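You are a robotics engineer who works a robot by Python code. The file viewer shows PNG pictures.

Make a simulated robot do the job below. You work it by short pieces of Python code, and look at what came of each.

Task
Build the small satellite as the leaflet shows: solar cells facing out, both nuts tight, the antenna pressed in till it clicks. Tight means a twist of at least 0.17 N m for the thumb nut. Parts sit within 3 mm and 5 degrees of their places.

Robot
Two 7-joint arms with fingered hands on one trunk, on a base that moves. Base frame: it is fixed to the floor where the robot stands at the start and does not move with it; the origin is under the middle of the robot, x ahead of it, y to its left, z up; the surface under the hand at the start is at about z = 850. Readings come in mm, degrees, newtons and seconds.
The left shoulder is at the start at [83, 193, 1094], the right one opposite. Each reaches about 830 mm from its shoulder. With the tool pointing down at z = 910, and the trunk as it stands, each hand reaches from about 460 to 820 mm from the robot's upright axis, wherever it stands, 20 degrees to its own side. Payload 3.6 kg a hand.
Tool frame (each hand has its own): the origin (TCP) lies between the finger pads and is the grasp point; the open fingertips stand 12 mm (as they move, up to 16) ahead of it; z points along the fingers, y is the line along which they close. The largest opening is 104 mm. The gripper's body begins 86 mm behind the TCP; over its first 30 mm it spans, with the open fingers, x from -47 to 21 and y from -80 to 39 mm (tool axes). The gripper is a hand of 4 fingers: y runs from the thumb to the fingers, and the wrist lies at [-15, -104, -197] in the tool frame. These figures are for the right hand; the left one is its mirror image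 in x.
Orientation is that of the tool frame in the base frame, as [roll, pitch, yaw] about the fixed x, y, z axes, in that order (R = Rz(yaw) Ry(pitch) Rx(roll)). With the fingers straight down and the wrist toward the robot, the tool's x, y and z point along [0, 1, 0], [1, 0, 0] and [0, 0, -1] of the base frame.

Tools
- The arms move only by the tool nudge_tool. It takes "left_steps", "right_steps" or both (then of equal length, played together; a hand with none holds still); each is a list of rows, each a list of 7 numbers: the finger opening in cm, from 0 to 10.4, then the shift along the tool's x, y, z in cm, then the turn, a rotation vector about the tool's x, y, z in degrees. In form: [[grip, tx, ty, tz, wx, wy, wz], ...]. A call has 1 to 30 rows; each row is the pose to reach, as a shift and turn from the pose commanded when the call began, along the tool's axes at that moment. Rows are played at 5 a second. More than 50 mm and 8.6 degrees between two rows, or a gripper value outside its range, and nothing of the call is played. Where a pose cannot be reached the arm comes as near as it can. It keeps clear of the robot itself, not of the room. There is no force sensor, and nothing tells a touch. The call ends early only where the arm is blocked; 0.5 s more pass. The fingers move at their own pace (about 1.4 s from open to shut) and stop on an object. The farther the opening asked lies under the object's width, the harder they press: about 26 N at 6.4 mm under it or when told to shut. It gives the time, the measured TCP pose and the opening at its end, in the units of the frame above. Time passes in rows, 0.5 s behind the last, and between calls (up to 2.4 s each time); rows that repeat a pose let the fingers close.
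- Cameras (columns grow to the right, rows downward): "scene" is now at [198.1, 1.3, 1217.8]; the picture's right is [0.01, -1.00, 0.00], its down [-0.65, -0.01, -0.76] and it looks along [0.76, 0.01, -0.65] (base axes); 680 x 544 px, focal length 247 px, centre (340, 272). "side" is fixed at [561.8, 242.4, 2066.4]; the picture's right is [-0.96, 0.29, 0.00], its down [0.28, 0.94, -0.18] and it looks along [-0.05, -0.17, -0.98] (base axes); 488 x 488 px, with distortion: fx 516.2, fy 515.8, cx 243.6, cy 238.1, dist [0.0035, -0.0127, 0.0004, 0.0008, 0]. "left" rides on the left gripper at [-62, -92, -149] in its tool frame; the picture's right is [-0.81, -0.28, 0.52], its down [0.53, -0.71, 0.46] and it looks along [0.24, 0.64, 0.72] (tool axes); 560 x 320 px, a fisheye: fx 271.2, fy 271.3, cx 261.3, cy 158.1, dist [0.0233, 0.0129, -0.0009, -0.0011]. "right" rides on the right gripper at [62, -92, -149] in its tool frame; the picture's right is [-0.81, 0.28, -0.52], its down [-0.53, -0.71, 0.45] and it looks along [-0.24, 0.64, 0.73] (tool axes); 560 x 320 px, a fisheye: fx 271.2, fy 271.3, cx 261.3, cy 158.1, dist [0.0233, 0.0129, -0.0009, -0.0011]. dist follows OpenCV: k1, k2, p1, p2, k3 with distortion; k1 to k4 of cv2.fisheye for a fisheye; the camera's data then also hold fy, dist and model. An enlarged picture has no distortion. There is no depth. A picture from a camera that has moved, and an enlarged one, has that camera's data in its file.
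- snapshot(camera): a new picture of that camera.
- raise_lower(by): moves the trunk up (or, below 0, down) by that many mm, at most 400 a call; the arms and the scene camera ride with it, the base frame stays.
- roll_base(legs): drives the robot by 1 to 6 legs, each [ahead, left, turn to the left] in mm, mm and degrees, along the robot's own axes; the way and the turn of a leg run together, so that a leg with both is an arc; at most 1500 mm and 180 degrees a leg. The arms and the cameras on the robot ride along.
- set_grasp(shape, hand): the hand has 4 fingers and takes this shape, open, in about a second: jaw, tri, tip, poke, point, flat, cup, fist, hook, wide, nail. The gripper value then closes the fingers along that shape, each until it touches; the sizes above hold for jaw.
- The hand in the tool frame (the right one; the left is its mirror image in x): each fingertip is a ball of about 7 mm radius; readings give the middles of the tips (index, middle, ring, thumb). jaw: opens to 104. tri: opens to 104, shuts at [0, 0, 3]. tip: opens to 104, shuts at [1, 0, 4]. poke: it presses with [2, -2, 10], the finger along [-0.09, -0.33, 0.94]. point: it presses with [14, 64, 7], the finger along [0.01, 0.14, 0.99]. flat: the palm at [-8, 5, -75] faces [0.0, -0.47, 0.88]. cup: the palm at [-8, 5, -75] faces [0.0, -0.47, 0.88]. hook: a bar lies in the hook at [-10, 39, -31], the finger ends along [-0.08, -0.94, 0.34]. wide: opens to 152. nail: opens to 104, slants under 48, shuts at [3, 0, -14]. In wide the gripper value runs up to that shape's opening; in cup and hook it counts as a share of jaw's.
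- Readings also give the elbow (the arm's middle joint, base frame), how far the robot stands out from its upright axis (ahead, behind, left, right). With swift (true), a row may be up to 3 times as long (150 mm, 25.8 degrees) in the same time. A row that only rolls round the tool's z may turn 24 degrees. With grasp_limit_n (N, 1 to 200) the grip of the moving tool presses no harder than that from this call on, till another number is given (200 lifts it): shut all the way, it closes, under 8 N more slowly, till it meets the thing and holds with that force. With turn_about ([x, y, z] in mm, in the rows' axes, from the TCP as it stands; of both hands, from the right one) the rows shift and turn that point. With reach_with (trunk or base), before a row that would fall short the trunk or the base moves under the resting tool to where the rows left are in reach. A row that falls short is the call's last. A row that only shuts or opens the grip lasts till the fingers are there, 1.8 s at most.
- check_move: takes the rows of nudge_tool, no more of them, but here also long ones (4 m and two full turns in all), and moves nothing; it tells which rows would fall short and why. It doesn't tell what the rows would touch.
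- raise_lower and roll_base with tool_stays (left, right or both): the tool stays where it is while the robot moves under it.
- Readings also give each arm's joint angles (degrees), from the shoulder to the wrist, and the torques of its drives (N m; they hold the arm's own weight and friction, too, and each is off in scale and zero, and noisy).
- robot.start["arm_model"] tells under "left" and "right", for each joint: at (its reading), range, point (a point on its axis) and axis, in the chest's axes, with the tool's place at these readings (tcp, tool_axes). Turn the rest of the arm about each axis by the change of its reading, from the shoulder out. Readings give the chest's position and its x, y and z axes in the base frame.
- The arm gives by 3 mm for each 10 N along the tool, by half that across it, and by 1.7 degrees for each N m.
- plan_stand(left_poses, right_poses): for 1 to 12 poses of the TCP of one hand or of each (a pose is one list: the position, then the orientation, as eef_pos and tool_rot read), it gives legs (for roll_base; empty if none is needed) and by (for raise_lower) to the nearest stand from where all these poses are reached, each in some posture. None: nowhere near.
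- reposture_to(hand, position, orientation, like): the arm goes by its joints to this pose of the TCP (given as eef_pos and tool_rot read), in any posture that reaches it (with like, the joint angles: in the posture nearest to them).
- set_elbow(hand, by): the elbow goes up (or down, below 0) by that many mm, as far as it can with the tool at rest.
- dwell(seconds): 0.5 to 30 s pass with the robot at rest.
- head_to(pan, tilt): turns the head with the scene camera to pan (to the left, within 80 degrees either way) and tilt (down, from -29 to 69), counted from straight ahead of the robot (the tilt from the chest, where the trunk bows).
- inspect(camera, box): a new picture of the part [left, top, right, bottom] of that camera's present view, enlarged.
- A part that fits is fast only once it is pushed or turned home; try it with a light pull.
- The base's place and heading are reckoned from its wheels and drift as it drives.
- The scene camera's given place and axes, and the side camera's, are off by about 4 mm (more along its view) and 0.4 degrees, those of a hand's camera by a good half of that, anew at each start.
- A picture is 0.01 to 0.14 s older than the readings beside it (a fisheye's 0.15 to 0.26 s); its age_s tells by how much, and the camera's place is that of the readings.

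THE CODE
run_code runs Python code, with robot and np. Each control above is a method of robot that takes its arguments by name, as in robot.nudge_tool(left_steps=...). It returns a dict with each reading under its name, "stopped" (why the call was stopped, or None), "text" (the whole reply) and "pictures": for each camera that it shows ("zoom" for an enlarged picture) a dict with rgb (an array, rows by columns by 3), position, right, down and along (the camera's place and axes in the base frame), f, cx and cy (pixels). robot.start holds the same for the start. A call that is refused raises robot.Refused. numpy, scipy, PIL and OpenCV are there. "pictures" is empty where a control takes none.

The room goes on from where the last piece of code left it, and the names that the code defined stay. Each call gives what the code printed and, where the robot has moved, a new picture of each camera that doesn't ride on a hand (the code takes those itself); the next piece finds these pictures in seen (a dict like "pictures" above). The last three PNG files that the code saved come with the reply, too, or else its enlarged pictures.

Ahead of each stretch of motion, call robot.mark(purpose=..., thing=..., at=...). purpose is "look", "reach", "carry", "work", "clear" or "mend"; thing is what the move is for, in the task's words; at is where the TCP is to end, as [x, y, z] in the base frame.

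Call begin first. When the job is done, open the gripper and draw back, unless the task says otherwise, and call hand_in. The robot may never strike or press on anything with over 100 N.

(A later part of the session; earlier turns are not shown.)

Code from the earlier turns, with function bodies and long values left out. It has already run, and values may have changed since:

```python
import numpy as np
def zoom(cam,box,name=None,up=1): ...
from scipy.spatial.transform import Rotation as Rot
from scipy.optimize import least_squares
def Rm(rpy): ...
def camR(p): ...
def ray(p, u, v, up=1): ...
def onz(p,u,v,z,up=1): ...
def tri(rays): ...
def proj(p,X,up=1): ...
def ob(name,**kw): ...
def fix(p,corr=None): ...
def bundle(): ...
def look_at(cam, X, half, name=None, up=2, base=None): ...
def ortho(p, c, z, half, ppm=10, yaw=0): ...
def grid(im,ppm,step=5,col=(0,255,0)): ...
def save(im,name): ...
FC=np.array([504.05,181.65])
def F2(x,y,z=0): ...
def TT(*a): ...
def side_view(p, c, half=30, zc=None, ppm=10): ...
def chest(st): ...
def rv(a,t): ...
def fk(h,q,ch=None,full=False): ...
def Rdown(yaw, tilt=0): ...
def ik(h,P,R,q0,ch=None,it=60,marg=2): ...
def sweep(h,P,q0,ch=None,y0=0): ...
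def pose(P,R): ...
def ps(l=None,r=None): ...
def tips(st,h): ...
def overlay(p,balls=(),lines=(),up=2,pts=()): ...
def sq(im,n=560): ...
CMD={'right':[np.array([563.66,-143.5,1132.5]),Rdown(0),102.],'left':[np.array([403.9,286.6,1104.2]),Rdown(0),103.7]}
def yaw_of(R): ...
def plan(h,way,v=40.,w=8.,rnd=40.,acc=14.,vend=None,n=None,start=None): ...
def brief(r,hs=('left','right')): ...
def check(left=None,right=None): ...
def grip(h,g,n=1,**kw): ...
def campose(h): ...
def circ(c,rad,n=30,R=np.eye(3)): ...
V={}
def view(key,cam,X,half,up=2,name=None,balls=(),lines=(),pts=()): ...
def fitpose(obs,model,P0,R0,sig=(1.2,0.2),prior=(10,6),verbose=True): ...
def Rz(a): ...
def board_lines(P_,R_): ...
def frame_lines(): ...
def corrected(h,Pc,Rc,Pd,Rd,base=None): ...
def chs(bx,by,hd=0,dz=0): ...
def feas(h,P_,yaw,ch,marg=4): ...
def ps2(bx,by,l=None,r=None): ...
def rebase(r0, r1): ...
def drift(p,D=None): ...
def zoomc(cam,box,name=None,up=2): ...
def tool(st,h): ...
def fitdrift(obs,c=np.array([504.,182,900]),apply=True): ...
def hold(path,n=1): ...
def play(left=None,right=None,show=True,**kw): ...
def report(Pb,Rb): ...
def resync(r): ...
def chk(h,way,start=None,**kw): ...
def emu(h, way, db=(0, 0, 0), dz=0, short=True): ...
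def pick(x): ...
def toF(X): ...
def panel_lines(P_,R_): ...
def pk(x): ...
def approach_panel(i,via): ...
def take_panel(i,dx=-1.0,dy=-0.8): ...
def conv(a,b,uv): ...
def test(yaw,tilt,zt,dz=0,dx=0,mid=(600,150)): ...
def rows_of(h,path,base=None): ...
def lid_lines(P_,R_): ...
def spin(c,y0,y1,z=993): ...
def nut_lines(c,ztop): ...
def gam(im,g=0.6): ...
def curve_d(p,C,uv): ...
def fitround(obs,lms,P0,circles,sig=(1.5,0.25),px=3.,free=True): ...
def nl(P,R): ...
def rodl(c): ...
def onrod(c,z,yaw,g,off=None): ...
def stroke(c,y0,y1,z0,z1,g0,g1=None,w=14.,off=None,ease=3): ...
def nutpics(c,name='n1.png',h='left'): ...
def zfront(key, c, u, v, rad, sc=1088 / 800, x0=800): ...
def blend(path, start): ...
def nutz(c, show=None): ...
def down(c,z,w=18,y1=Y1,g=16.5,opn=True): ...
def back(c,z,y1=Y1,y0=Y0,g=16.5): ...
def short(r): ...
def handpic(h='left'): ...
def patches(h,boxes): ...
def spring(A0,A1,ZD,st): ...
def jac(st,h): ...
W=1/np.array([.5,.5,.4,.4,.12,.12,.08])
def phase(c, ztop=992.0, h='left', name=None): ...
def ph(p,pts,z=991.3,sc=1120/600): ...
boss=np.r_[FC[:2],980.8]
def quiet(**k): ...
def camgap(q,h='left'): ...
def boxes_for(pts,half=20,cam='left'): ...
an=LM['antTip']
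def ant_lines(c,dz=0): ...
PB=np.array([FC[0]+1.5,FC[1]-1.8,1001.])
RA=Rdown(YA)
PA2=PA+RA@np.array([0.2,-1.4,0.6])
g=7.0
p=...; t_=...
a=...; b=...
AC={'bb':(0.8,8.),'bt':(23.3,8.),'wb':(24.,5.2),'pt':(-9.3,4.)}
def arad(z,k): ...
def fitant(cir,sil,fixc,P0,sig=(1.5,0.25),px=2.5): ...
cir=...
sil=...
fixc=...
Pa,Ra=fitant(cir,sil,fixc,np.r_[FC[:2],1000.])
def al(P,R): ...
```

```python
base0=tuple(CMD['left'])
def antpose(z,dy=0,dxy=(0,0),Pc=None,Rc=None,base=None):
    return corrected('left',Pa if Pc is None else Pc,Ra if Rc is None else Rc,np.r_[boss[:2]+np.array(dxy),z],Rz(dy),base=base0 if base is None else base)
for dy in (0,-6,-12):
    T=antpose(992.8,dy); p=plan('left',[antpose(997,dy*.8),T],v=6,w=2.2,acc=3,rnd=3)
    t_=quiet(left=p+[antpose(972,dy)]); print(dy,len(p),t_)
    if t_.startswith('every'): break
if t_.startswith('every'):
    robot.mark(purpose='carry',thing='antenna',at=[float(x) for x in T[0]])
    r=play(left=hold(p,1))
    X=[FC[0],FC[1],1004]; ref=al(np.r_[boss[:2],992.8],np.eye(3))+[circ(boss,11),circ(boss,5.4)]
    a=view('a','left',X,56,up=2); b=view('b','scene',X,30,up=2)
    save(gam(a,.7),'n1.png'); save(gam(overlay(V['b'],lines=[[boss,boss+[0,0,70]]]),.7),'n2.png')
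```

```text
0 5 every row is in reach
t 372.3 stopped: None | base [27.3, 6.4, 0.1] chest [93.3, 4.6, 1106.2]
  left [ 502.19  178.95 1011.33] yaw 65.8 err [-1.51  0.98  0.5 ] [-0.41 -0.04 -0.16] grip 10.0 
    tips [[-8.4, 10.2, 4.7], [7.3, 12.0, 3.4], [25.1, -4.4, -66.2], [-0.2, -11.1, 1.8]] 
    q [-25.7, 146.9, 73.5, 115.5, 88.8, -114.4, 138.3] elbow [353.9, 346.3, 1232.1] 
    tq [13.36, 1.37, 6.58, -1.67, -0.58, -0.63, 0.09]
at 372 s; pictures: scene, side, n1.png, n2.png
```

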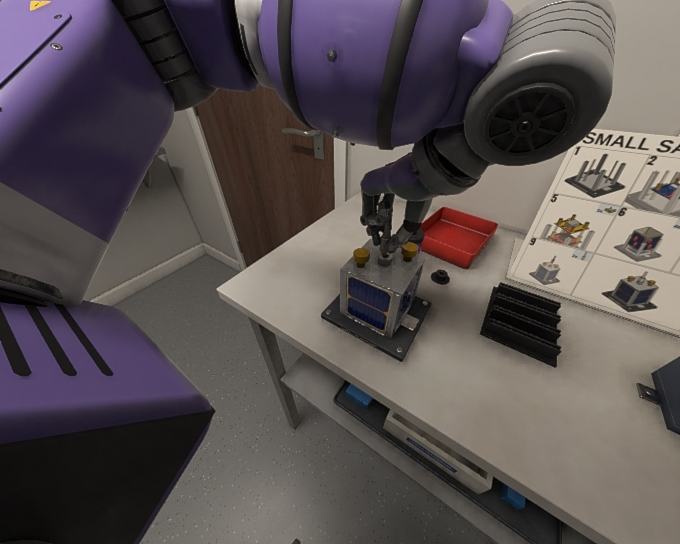

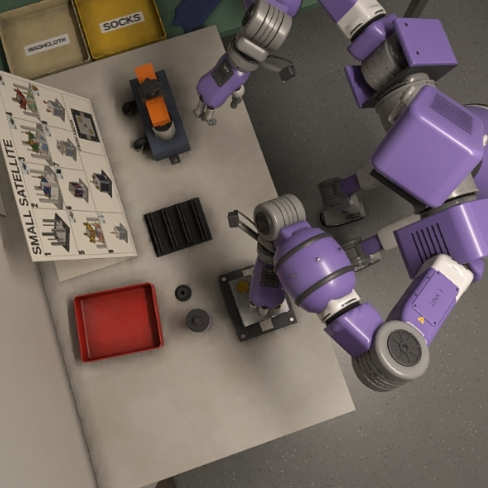

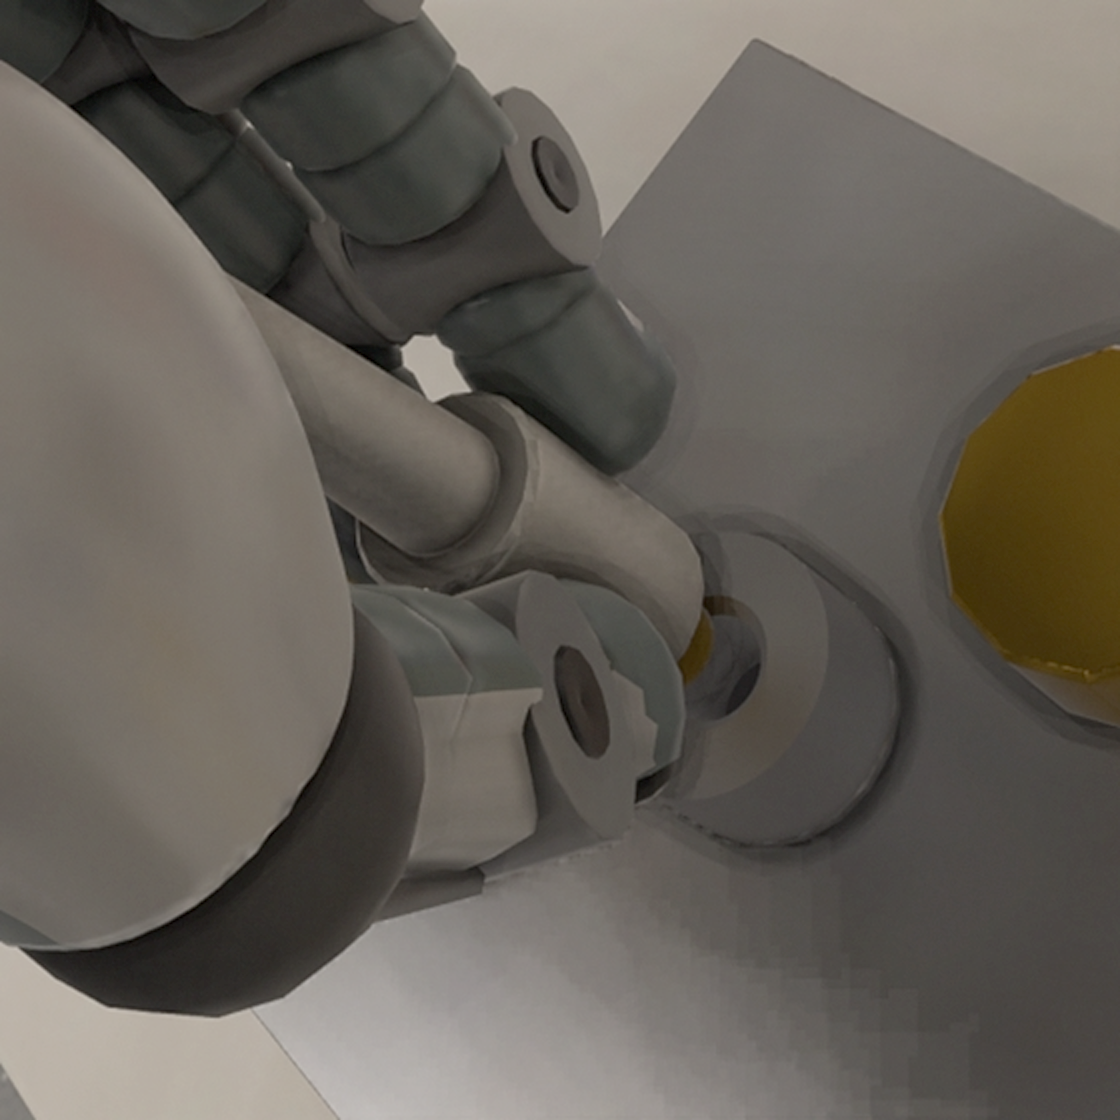

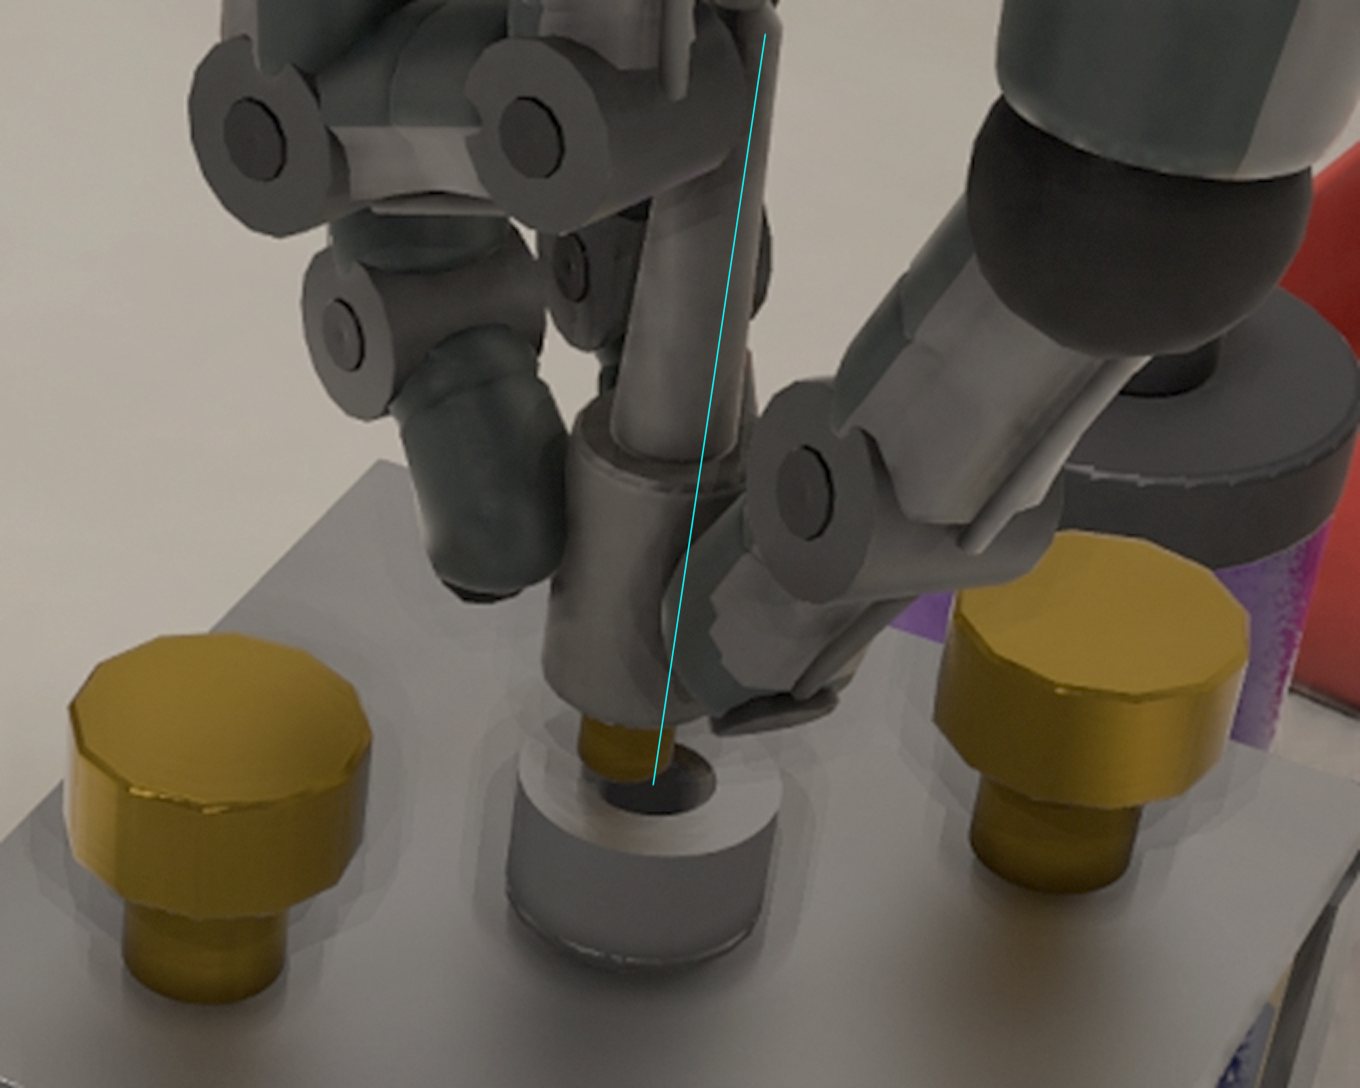

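```python
cir={'a':{'bb':[(690,540),(703,585),(697,628)],'bt':[(538,457),(523,527),(483,577),(423,591),(365,567),(355,527),(443,399),(483,391)],'pt':[(713,636),(705,665),(686,685)],'wb':[(497,468),(481,518),(438,552)]},
     'b':{'bb':[(548,692),(578,714),(630,727),(680,724)],'bt':[(580,455),(620,481),(680,493)],'wb':[(620,444),(675,461),(730,452)],'pt':[(590,768),(625,780),(658,775)]}}
sil={'a':{'whip':[(235,276),(474,425),(333,500),(412,550)],'body':[(518,405),(672,522)]},
     'b':{'whip':[(650,215),(613,420),(778,60),(740,420)],'body':[(571,440),(543,650)],'plug':[(579,738),(675,748)]}}
fixc={'a':[(circ(boss,11,100),[(829,640),(810,725),(760,778),(700,799),(735,533),(800,565)]),(circ(boss,5.4,100),[(766,645),(748,700),(708,719),(720,597)])],
      'b':[(circ(boss,11,100),[(518,768),(781,790),(660,856),(560,832),(745,838)]),(circ(boss,5.4,100),[(717,783),(655,815),(600,797),(690,748)])]}
Pa,Ra=fitant(cir,sil,fixc,np.r_[FC[:2],993.])
print('plug tip',Pa+Ra@[0,0,-9.5],'boss',boss)
base0=tuple(CMD['left'])
off=(Pa+Ra@[0,0,-9.5])[:2]-boss[:2]
# part of the offset is the arm's shortfall at its limits, which goes away with the turn
T=antpose(993.0,-14,dxy=off*0.35); p=plan('left',[T],v=6,w=4,acc=3); print(len(p),quiet(left=p+[antpose(972,-14)]))
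r=play(left=hold(p,1))
a=view('a','left',X,56,up=2); b=view('b','scene',X,30,up=2)
save(gam(a,.7),'n1.png'); save(gam(overlay(V['b'],lines=[[boss,boss+[0,0,70]]]),.7),'n2.png')
```

```text
a shift [ 0.74  0.49 -0.91] rot [ 0.12  0.01 -0.04]
b shift [-0.11 -0.1   0.04] rot [-0.1   0.03 -0.02]
P [503.22 183.81 990.58] tilt [ 0.34 -0.11] sd [0.18 0.18 0.3  0.34 0.34] shape [-0.03 -0.16 -0.02  0.59  1.67]
big [('a', 'bt', 7.4), ('a', 'swhip', np.float64(-4.5)), ('a', 'fix', -4.3), ('a', 'fix', 7.9)]
plug tip [503.24 183.87 981.08] boss [504.05 181.65 980.8 ]
6 every row is in reach
t 373.7 stopped: None | base [27.3, 6.4, 0.1] chest [94.0, 5.0, 1104.2]
  left [ 502.19  176.65 1013.53] yaw 52.0 err [-0.7  -0.1   0.25] [0.16 0.05 0.03] grip 10.6 
    tips [[-8.4, 10.2, 4.7], [8.1, 11.0, 4.7], [25.1, -4.4, -66.2], [-0.8, -11.5, 1.7]] 
    q [-19.1, 144.4, 68.7, 121.3, 85.8, -105.1, 127.4] elbow [327.3, 357.5, 1251.3] 
    tq [12.69, 1.21, 6.97, -2.61, -0.66, -0.43, 0.06]
at 374 s; pictures: scene, side, n1.png, n2.png
```

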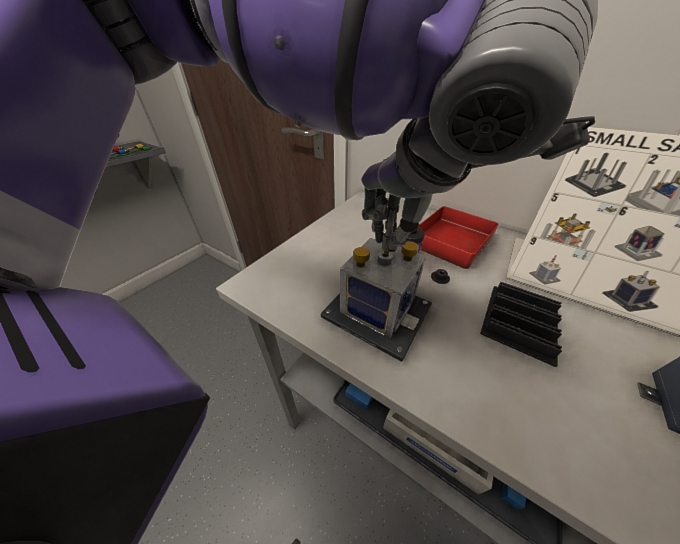

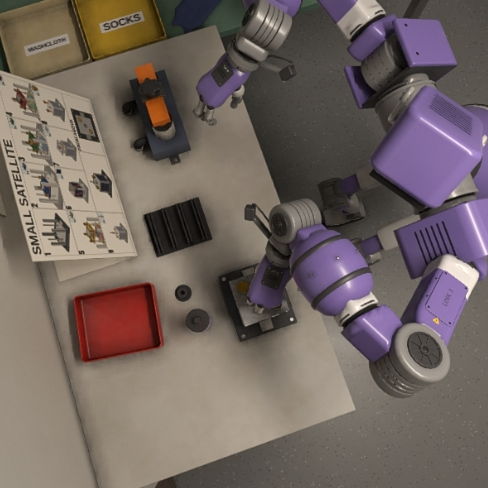

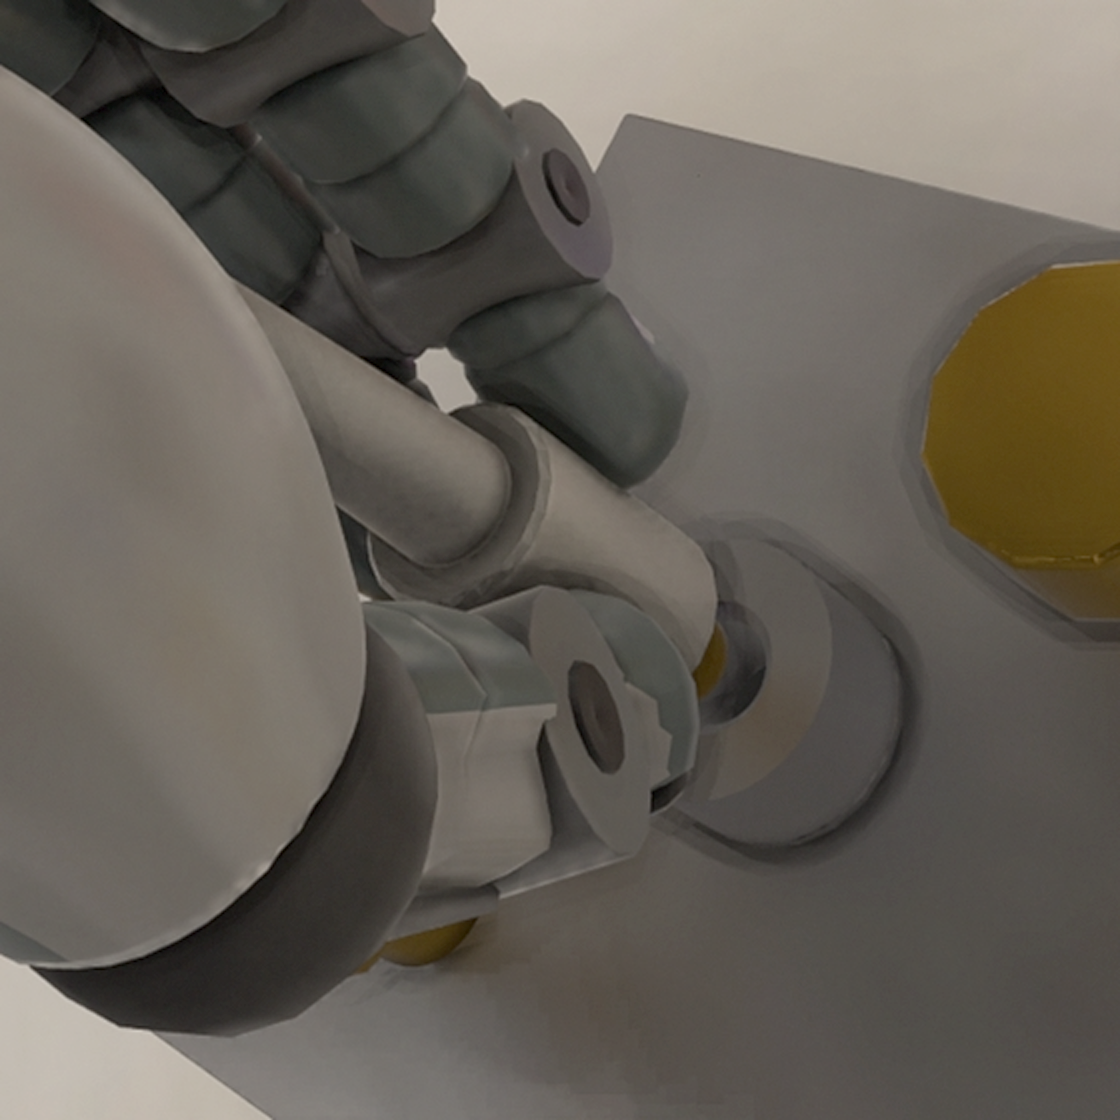

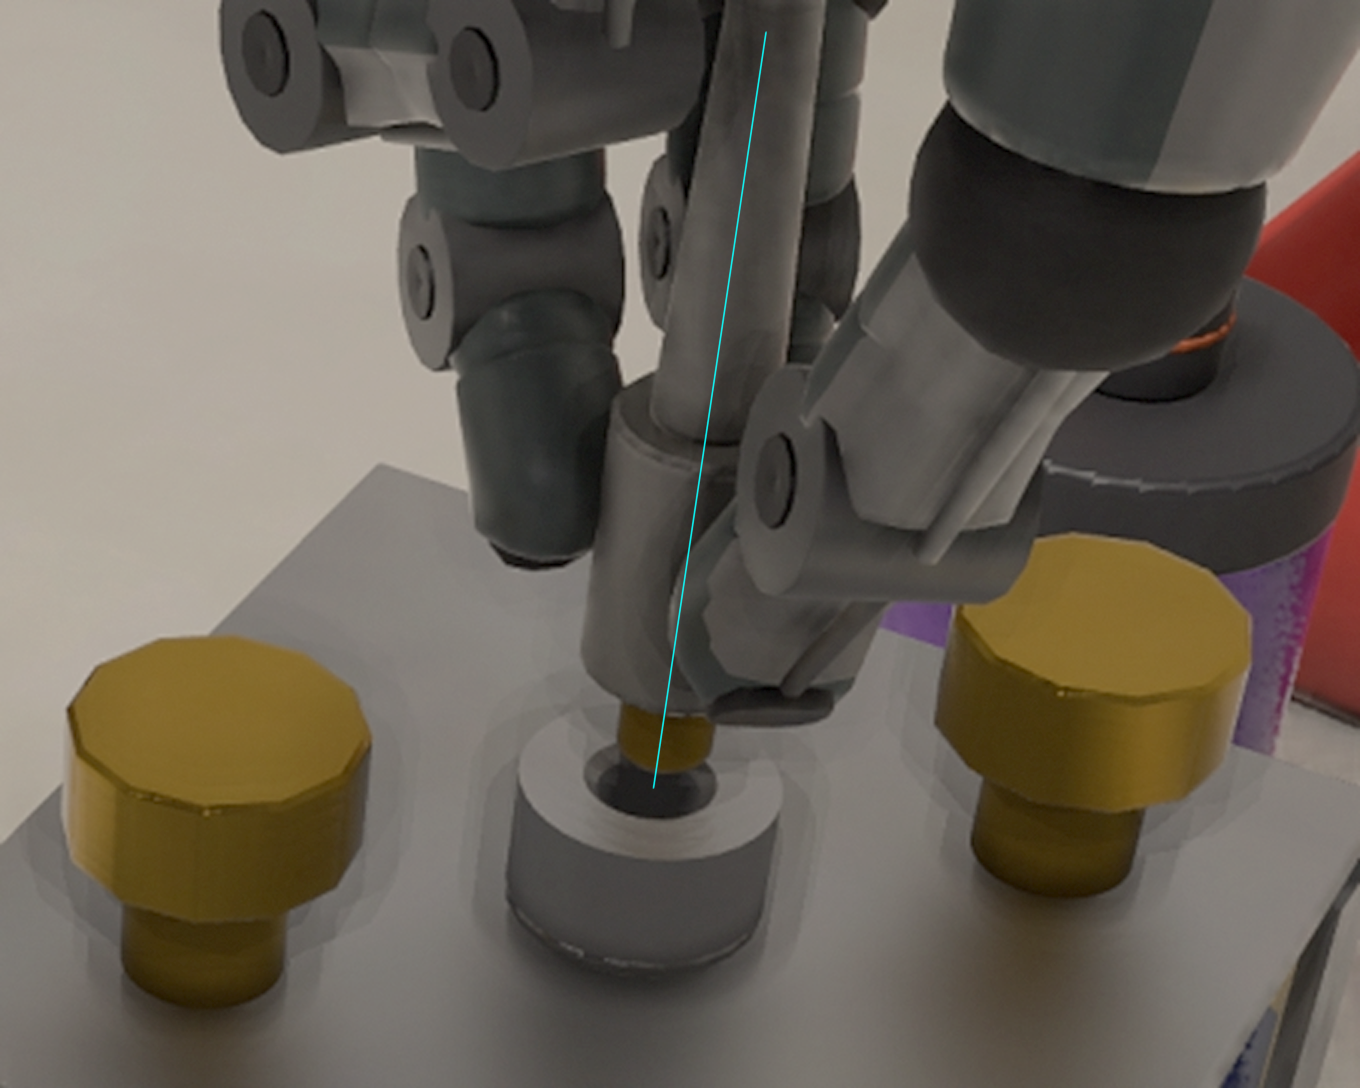

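```python
d_=np.array([13,11])
cir={'a':{k:[tuple(np.array(u)+d_) for u in L] for k,L in cir['a'].items()},
     'b':{'bb':[(587,675),(618,700),(670,715)],'bt':[(620,433),(655,460),(700,472)],'wb':[(660,424),(710,443)],'pt':[(628,757),(665,772),(698,764)]}}
sil={'a':{k:[tuple(np.array(u)+d_) for u in L] for k,L in sil['a'].items()},
     'b':{'whip':[(722,40),(653,400),(822,40),(787,350)],'body':[(611,420),(582,640)],'plug':[(618,725),(714,732)]}}
fixc={'a':[(circ(boss,11,100),[(832,645),(813,730),(763,780),(710,799),(738,539),(803,571)]),(circ(boss,5.4,100),[(772,655),(754,706),(712,726),(726,601)])],
      'b':[(circ(boss,11,100),[(518,772),(782,794),(660,860),(560,836),(745,842)]),(circ(boss,5.4,100),[(717,787),(655,819),(584,775),(600,801),(615,745)])]}
Pa,Ra=fitant(cir,sil,fixc,np.r_[FC[:2],993.])
tip=Pa+Ra@[0,0,-9.0]; print('plug tip',tip,'boss',boss)
base0=tuple(CMD['left']); off=tip[:2]-boss[:2]
if np.linalg.norm(off)<2.0:
    P0c,R0c,_=base0; dxy=np.r_[-off*0.8,0]; zb=Pa[2]
    def at_z(z,g=5.5): return (P0c+dxy+[0,0,z-zb],R0c,g)
    robot.mark(purpose='work',thing='antenna',at=[float(x) for x in at_z(980.8)[0]])
    p=[at_z(z) for z in (zb-1.5,zb-4,zb-7,983.5,981,979,977.5)]
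    r=play(left=hold(p,1),grasp_limit_n=200)
    X2=[FC[0],FC[1],995]
    a=view('a','left',X2,50,up=2); b=view('b','scene',X2,24,up=2,lines=[circ(boss,8)])
    save(np.hstack([sq(gam(a,.7),800),sq(gam(b,.7),800)]),'n1.png')
```

```text
a shift [ 0.78  0.59 -1.03] rot [ 0.11 -0.01 -0.02]
b shift [-0.11 -0.11  0.12] rot [-0.1   0.04 -0.03]
P [503.27 180.62 993.59] tilt [0.14 0.16] sd [0.23 0.19 0.33 0.36 0.39] shape [-0.06 -0.17 -0.1   0.58  1.57]
big [('a', 'bt', 6.8), ('a', 'swhip', np.float64(-4.3)), ('a', 'fix', -5.0)]
plug tip [503.24 180.64 984.59] boss [504.05 181.65 980.8 ]
t 375.4 stopped: None | base [27.3, 6.4, 0.1] chest [93.6, 4.9, 1104.3]
  left [ 503.99  177.05 1001.63] yaw 52.0 err [ 0.45 -0.5   4.43] [ 0.25 -0.15  0.03] grip 9.6 
    tips [[-8.0, 11.8, 4.2], [9.3, 11.7, 3.1], [25.1, -4.4, -66.2], [-0.8, -9.1, 2.1]] 
    q [-20.3, 144.4, 67.5, 122.2, 84.4, -104.0, 128.9] elbow [333.0, 357.1, 1246.3] 
    tq [9.91, 1.96, 4.55, -1.48, 0.23, 0.17, 0.01]
at 375 s; pictures: scene, side, n1.png
```

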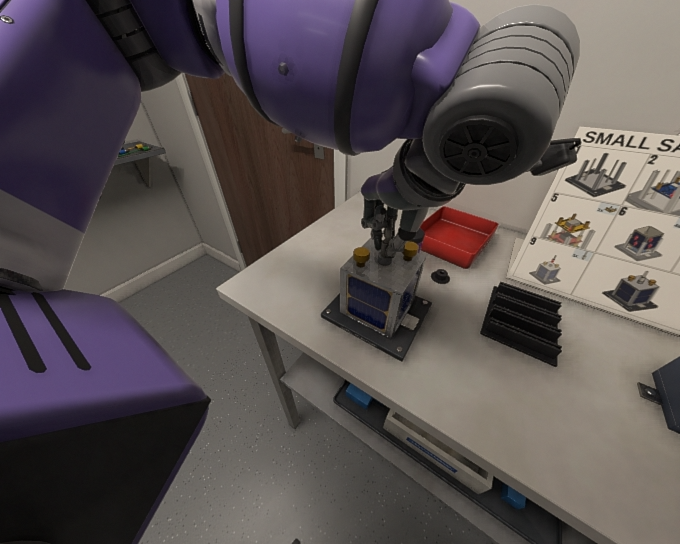

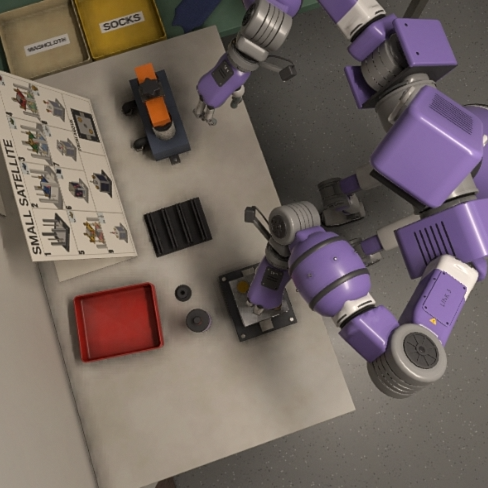

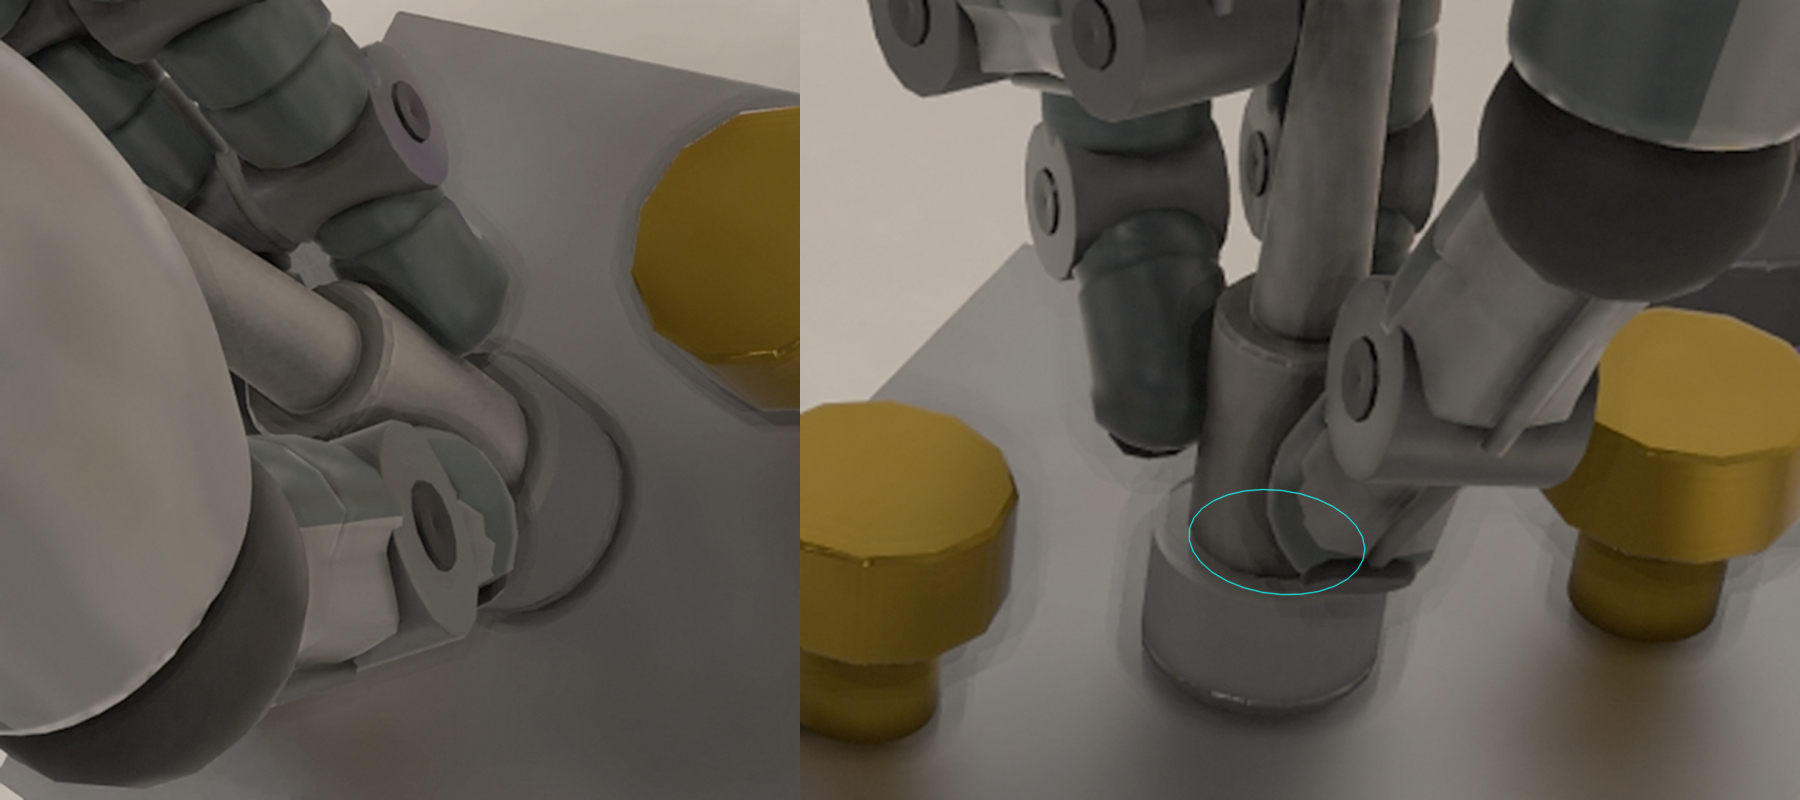

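```python
def seatpic(key):
    im=view(key,'scene',[FC[0],FC[1],990],15,up=2); return gam(im,.6)
s0=seatpic('s0'); stA=r
p=[at_z(z) for z in (975.5,973.5,972,971)]
r=play(left=hold(p,1))
s1=seatpic('s1'); save(np.hstack([sq(s0,760),sq(s1,760)]),'n1.png')
a=view('a','left',X2,50,up=2); save(sq(gam(a,.7),800),'n2.png')
```

```text
t 376.8 stopped: None | base [27.3, 6.4, 0.1] chest [94.2, 5.1, 1103.9]
  left [503.79 177.55 999.43] yaw 51.9 err [ 0.25 -0.    8.73] [ 0.15 -0.45 -0.07] grip 10.3 
    tips [[-8.0, 11.8, 4.2], [9.3, 11.7, 3.1], [25.1, -4.4, -66.2], [-0.4, -9.4, 2.0]] 
    q [-20.3, 144.6, 67.3, 122.4, 84.0, -103.8, 129.4] elbow [333.8, 356.0, 1247.9] 
    tq [5.08, 2.27, 1.91, 0.48, 1.47, 1.08, -0.01]
at 377 s; pictures: scene, side, n1.png, n2.png
```

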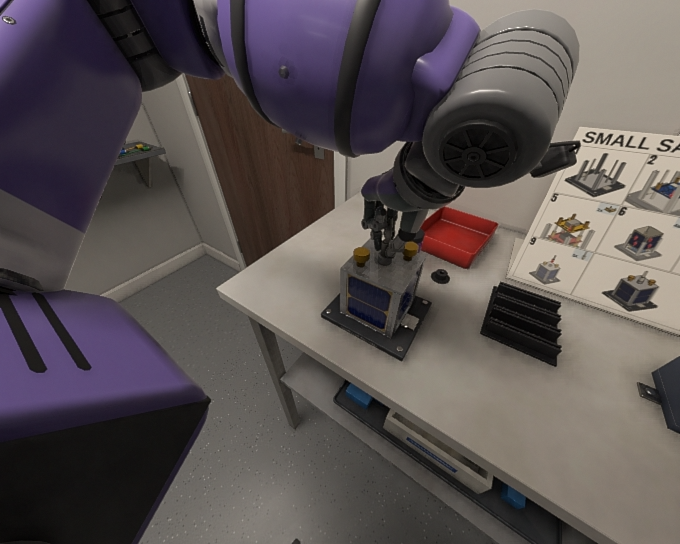

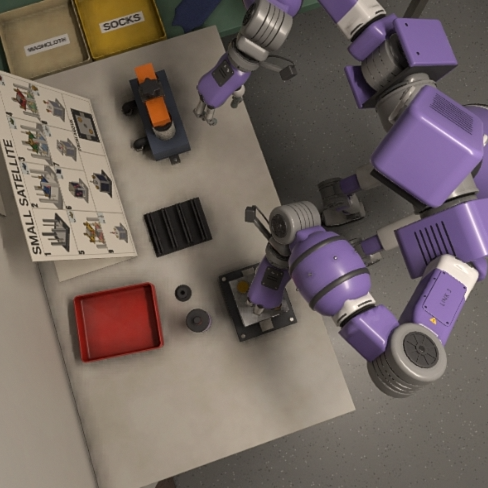

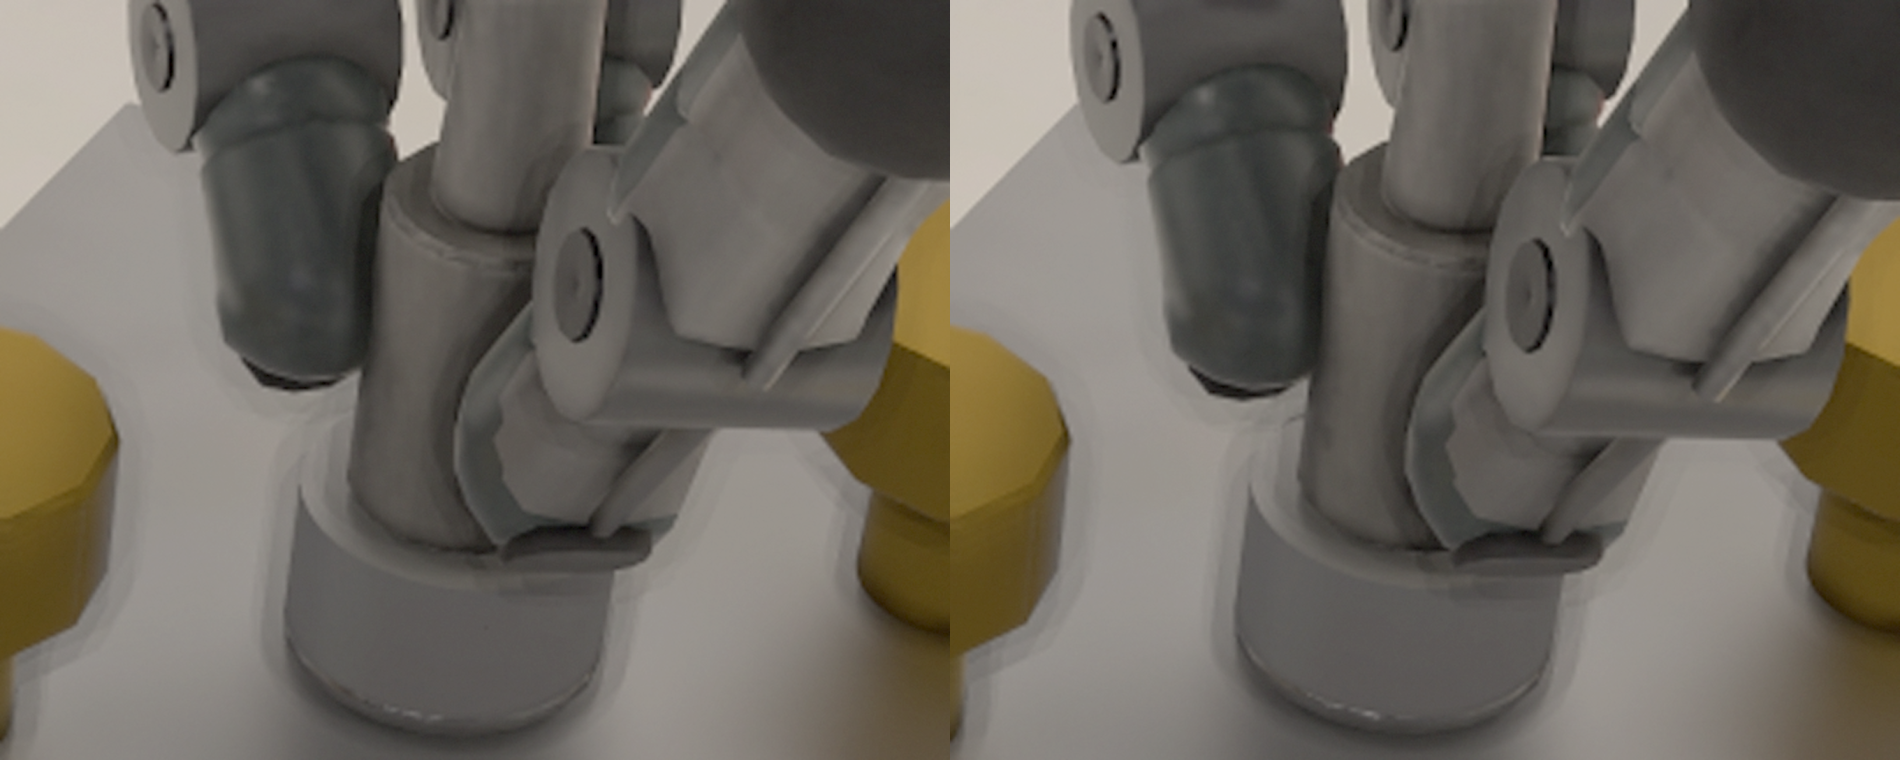

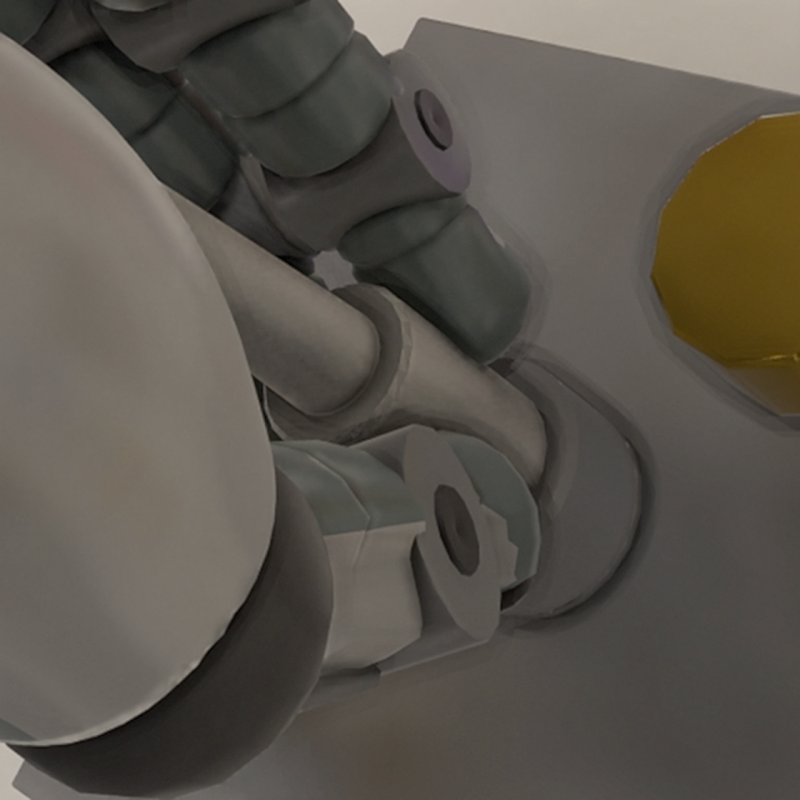

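```python
p=[at_z(z) for z in (974,978,981.5,983.5,985)]
r=play(left=hold(p,1))
s2=seatpic('s2'); save(np.hstack([sq(s1,760),sq(s2,760)]),'n1.png')
```

```text
t 378.5 stopped: None | base [27.3, 6.4, 0.1] chest [94.5, 5.1, 1102.9]
  left [ 503.59  177.05 1004.13] yaw 51.9 err [ 0.05 -0.5  -0.57] [ 0.08  0.11 -0.06] grip 9.1 
    tips [[-9.1, 11.2, 3.6], [9.2, 11.6, 4.5], [25.1, -4.4, -66.2], [-0.8, -10.2, 2.4]] 
    q [-19.4, 144.5, 67.6, 121.8, 85.2, -104.0, 128.3] elbow [329.5, 357.1, 1248.5] 
    tq [12.23, 1.27, 6.62, -2.55, -0.77, -0.54, 0.02]
at 378 s; pictures: scene, side, n1.png
```

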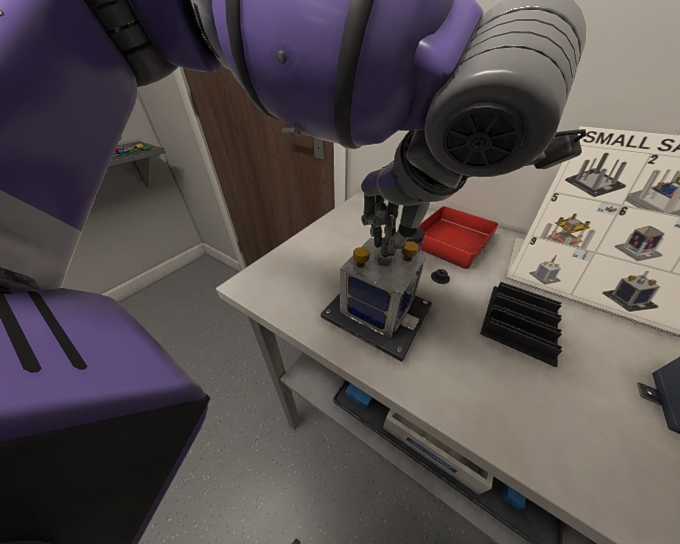

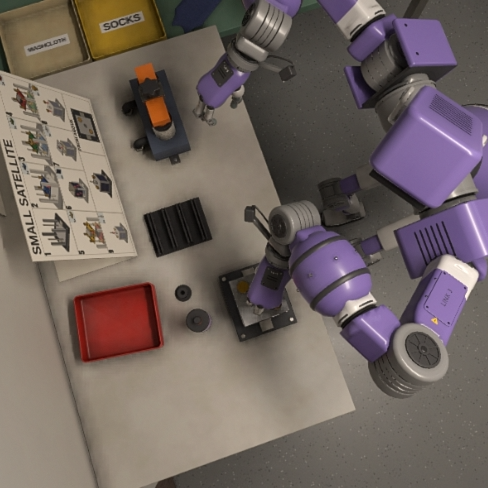

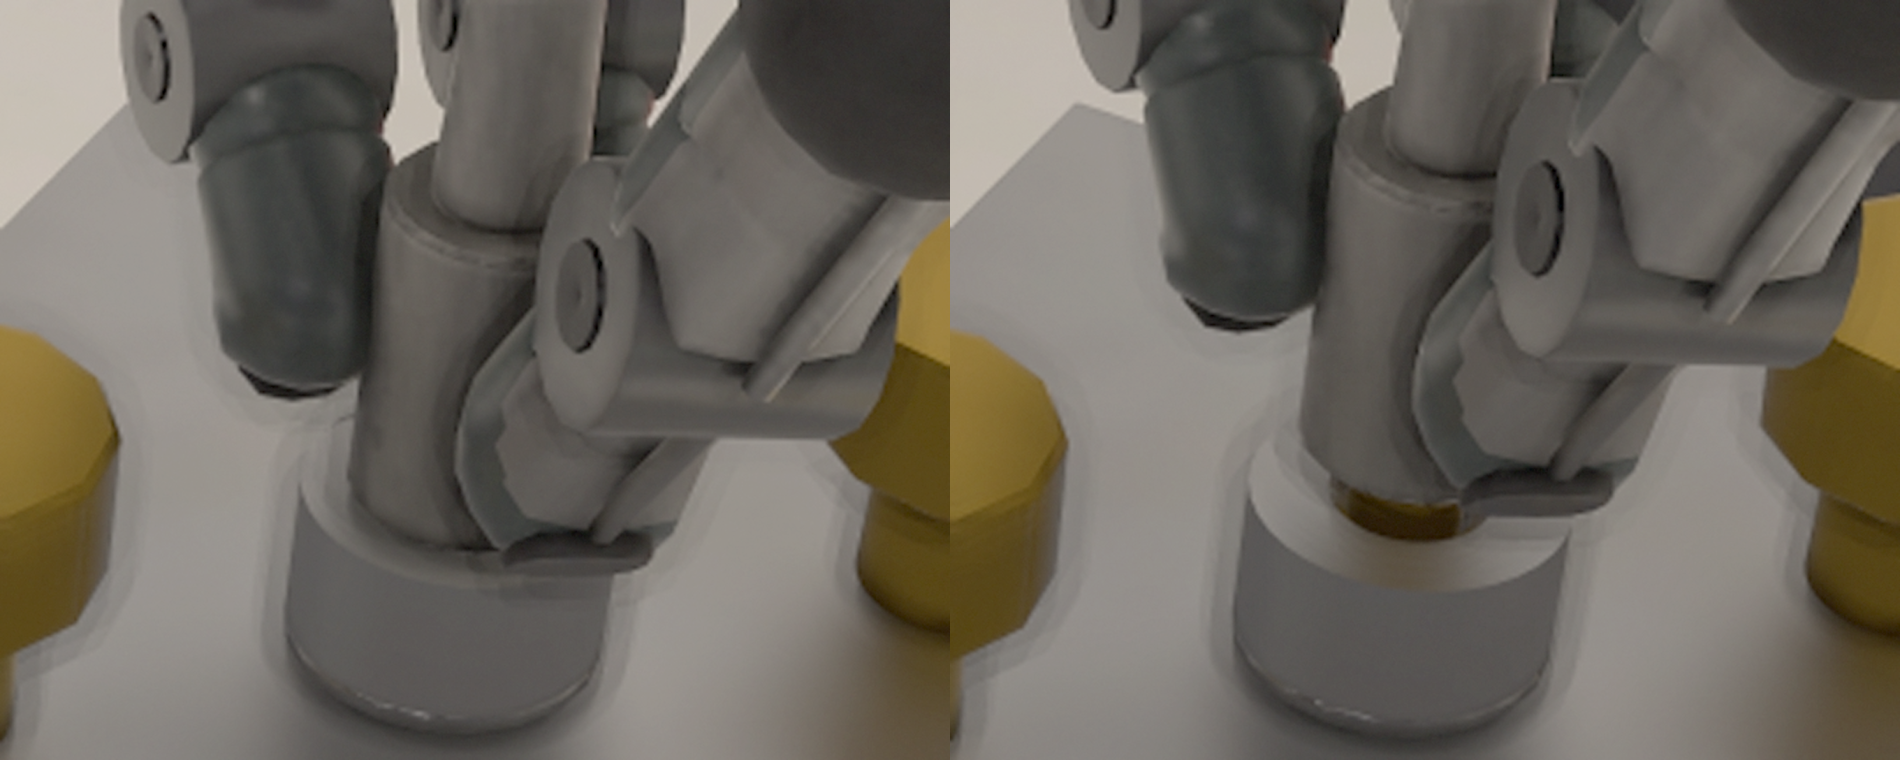

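```python
def wrench(st,ref):
    J,_=jac(st,'left'); dt=np.array(st['left_joint torques'])-np.array(ref['left_joint torques'])
    A=(J*W[:,None])[:,:3]; return np.linalg.lstsq(A,dt*W,rcond=None)[0]
stFree=r
robot.mark(purpose='mend',thing='antenna',at=[float(x) for x in at_z(981)[0]])
p=[at_z(z) for z in (988,991.5,993,992,989.5,986.5,984,982.3,981.3)]
r=play(left=hold(p,1)); print('force',wrench(r,stFree))
s3=seatpic('s3'); save(np.hstack([sq(s1,760),sq(s3,760)]),'n1.png')
```

```text
t 381.0 stopped: None | base [27.3, 6.4, 0.1] chest [94.4, 5.1, 1102.9]
  left [ 502.09  176.95 1002.43] yaw 51.9 err [-1.45 -0.6   1.43] [ 0.16  0.05 -0.07] grip 9.7 
    tips [[-9.5, 11.4, 2.8], [9.2, 11.6, 4.5], [25.1, -4.4, -66.2], [-0.8, -10.2, 2.4]] 
    q [-19.5, 144.6, 67.0, 122.0, 85.0, -103.5, 128.7] elbow [329.5, 357.1, 1248.5] 
    tq [12.23, 1.57, 6.21, -2.49, -0.8, -0.52, 0.1]
force [ 0.51  0.21 -0.67]
at 381 s; pictures: scene, side, n1.png
```

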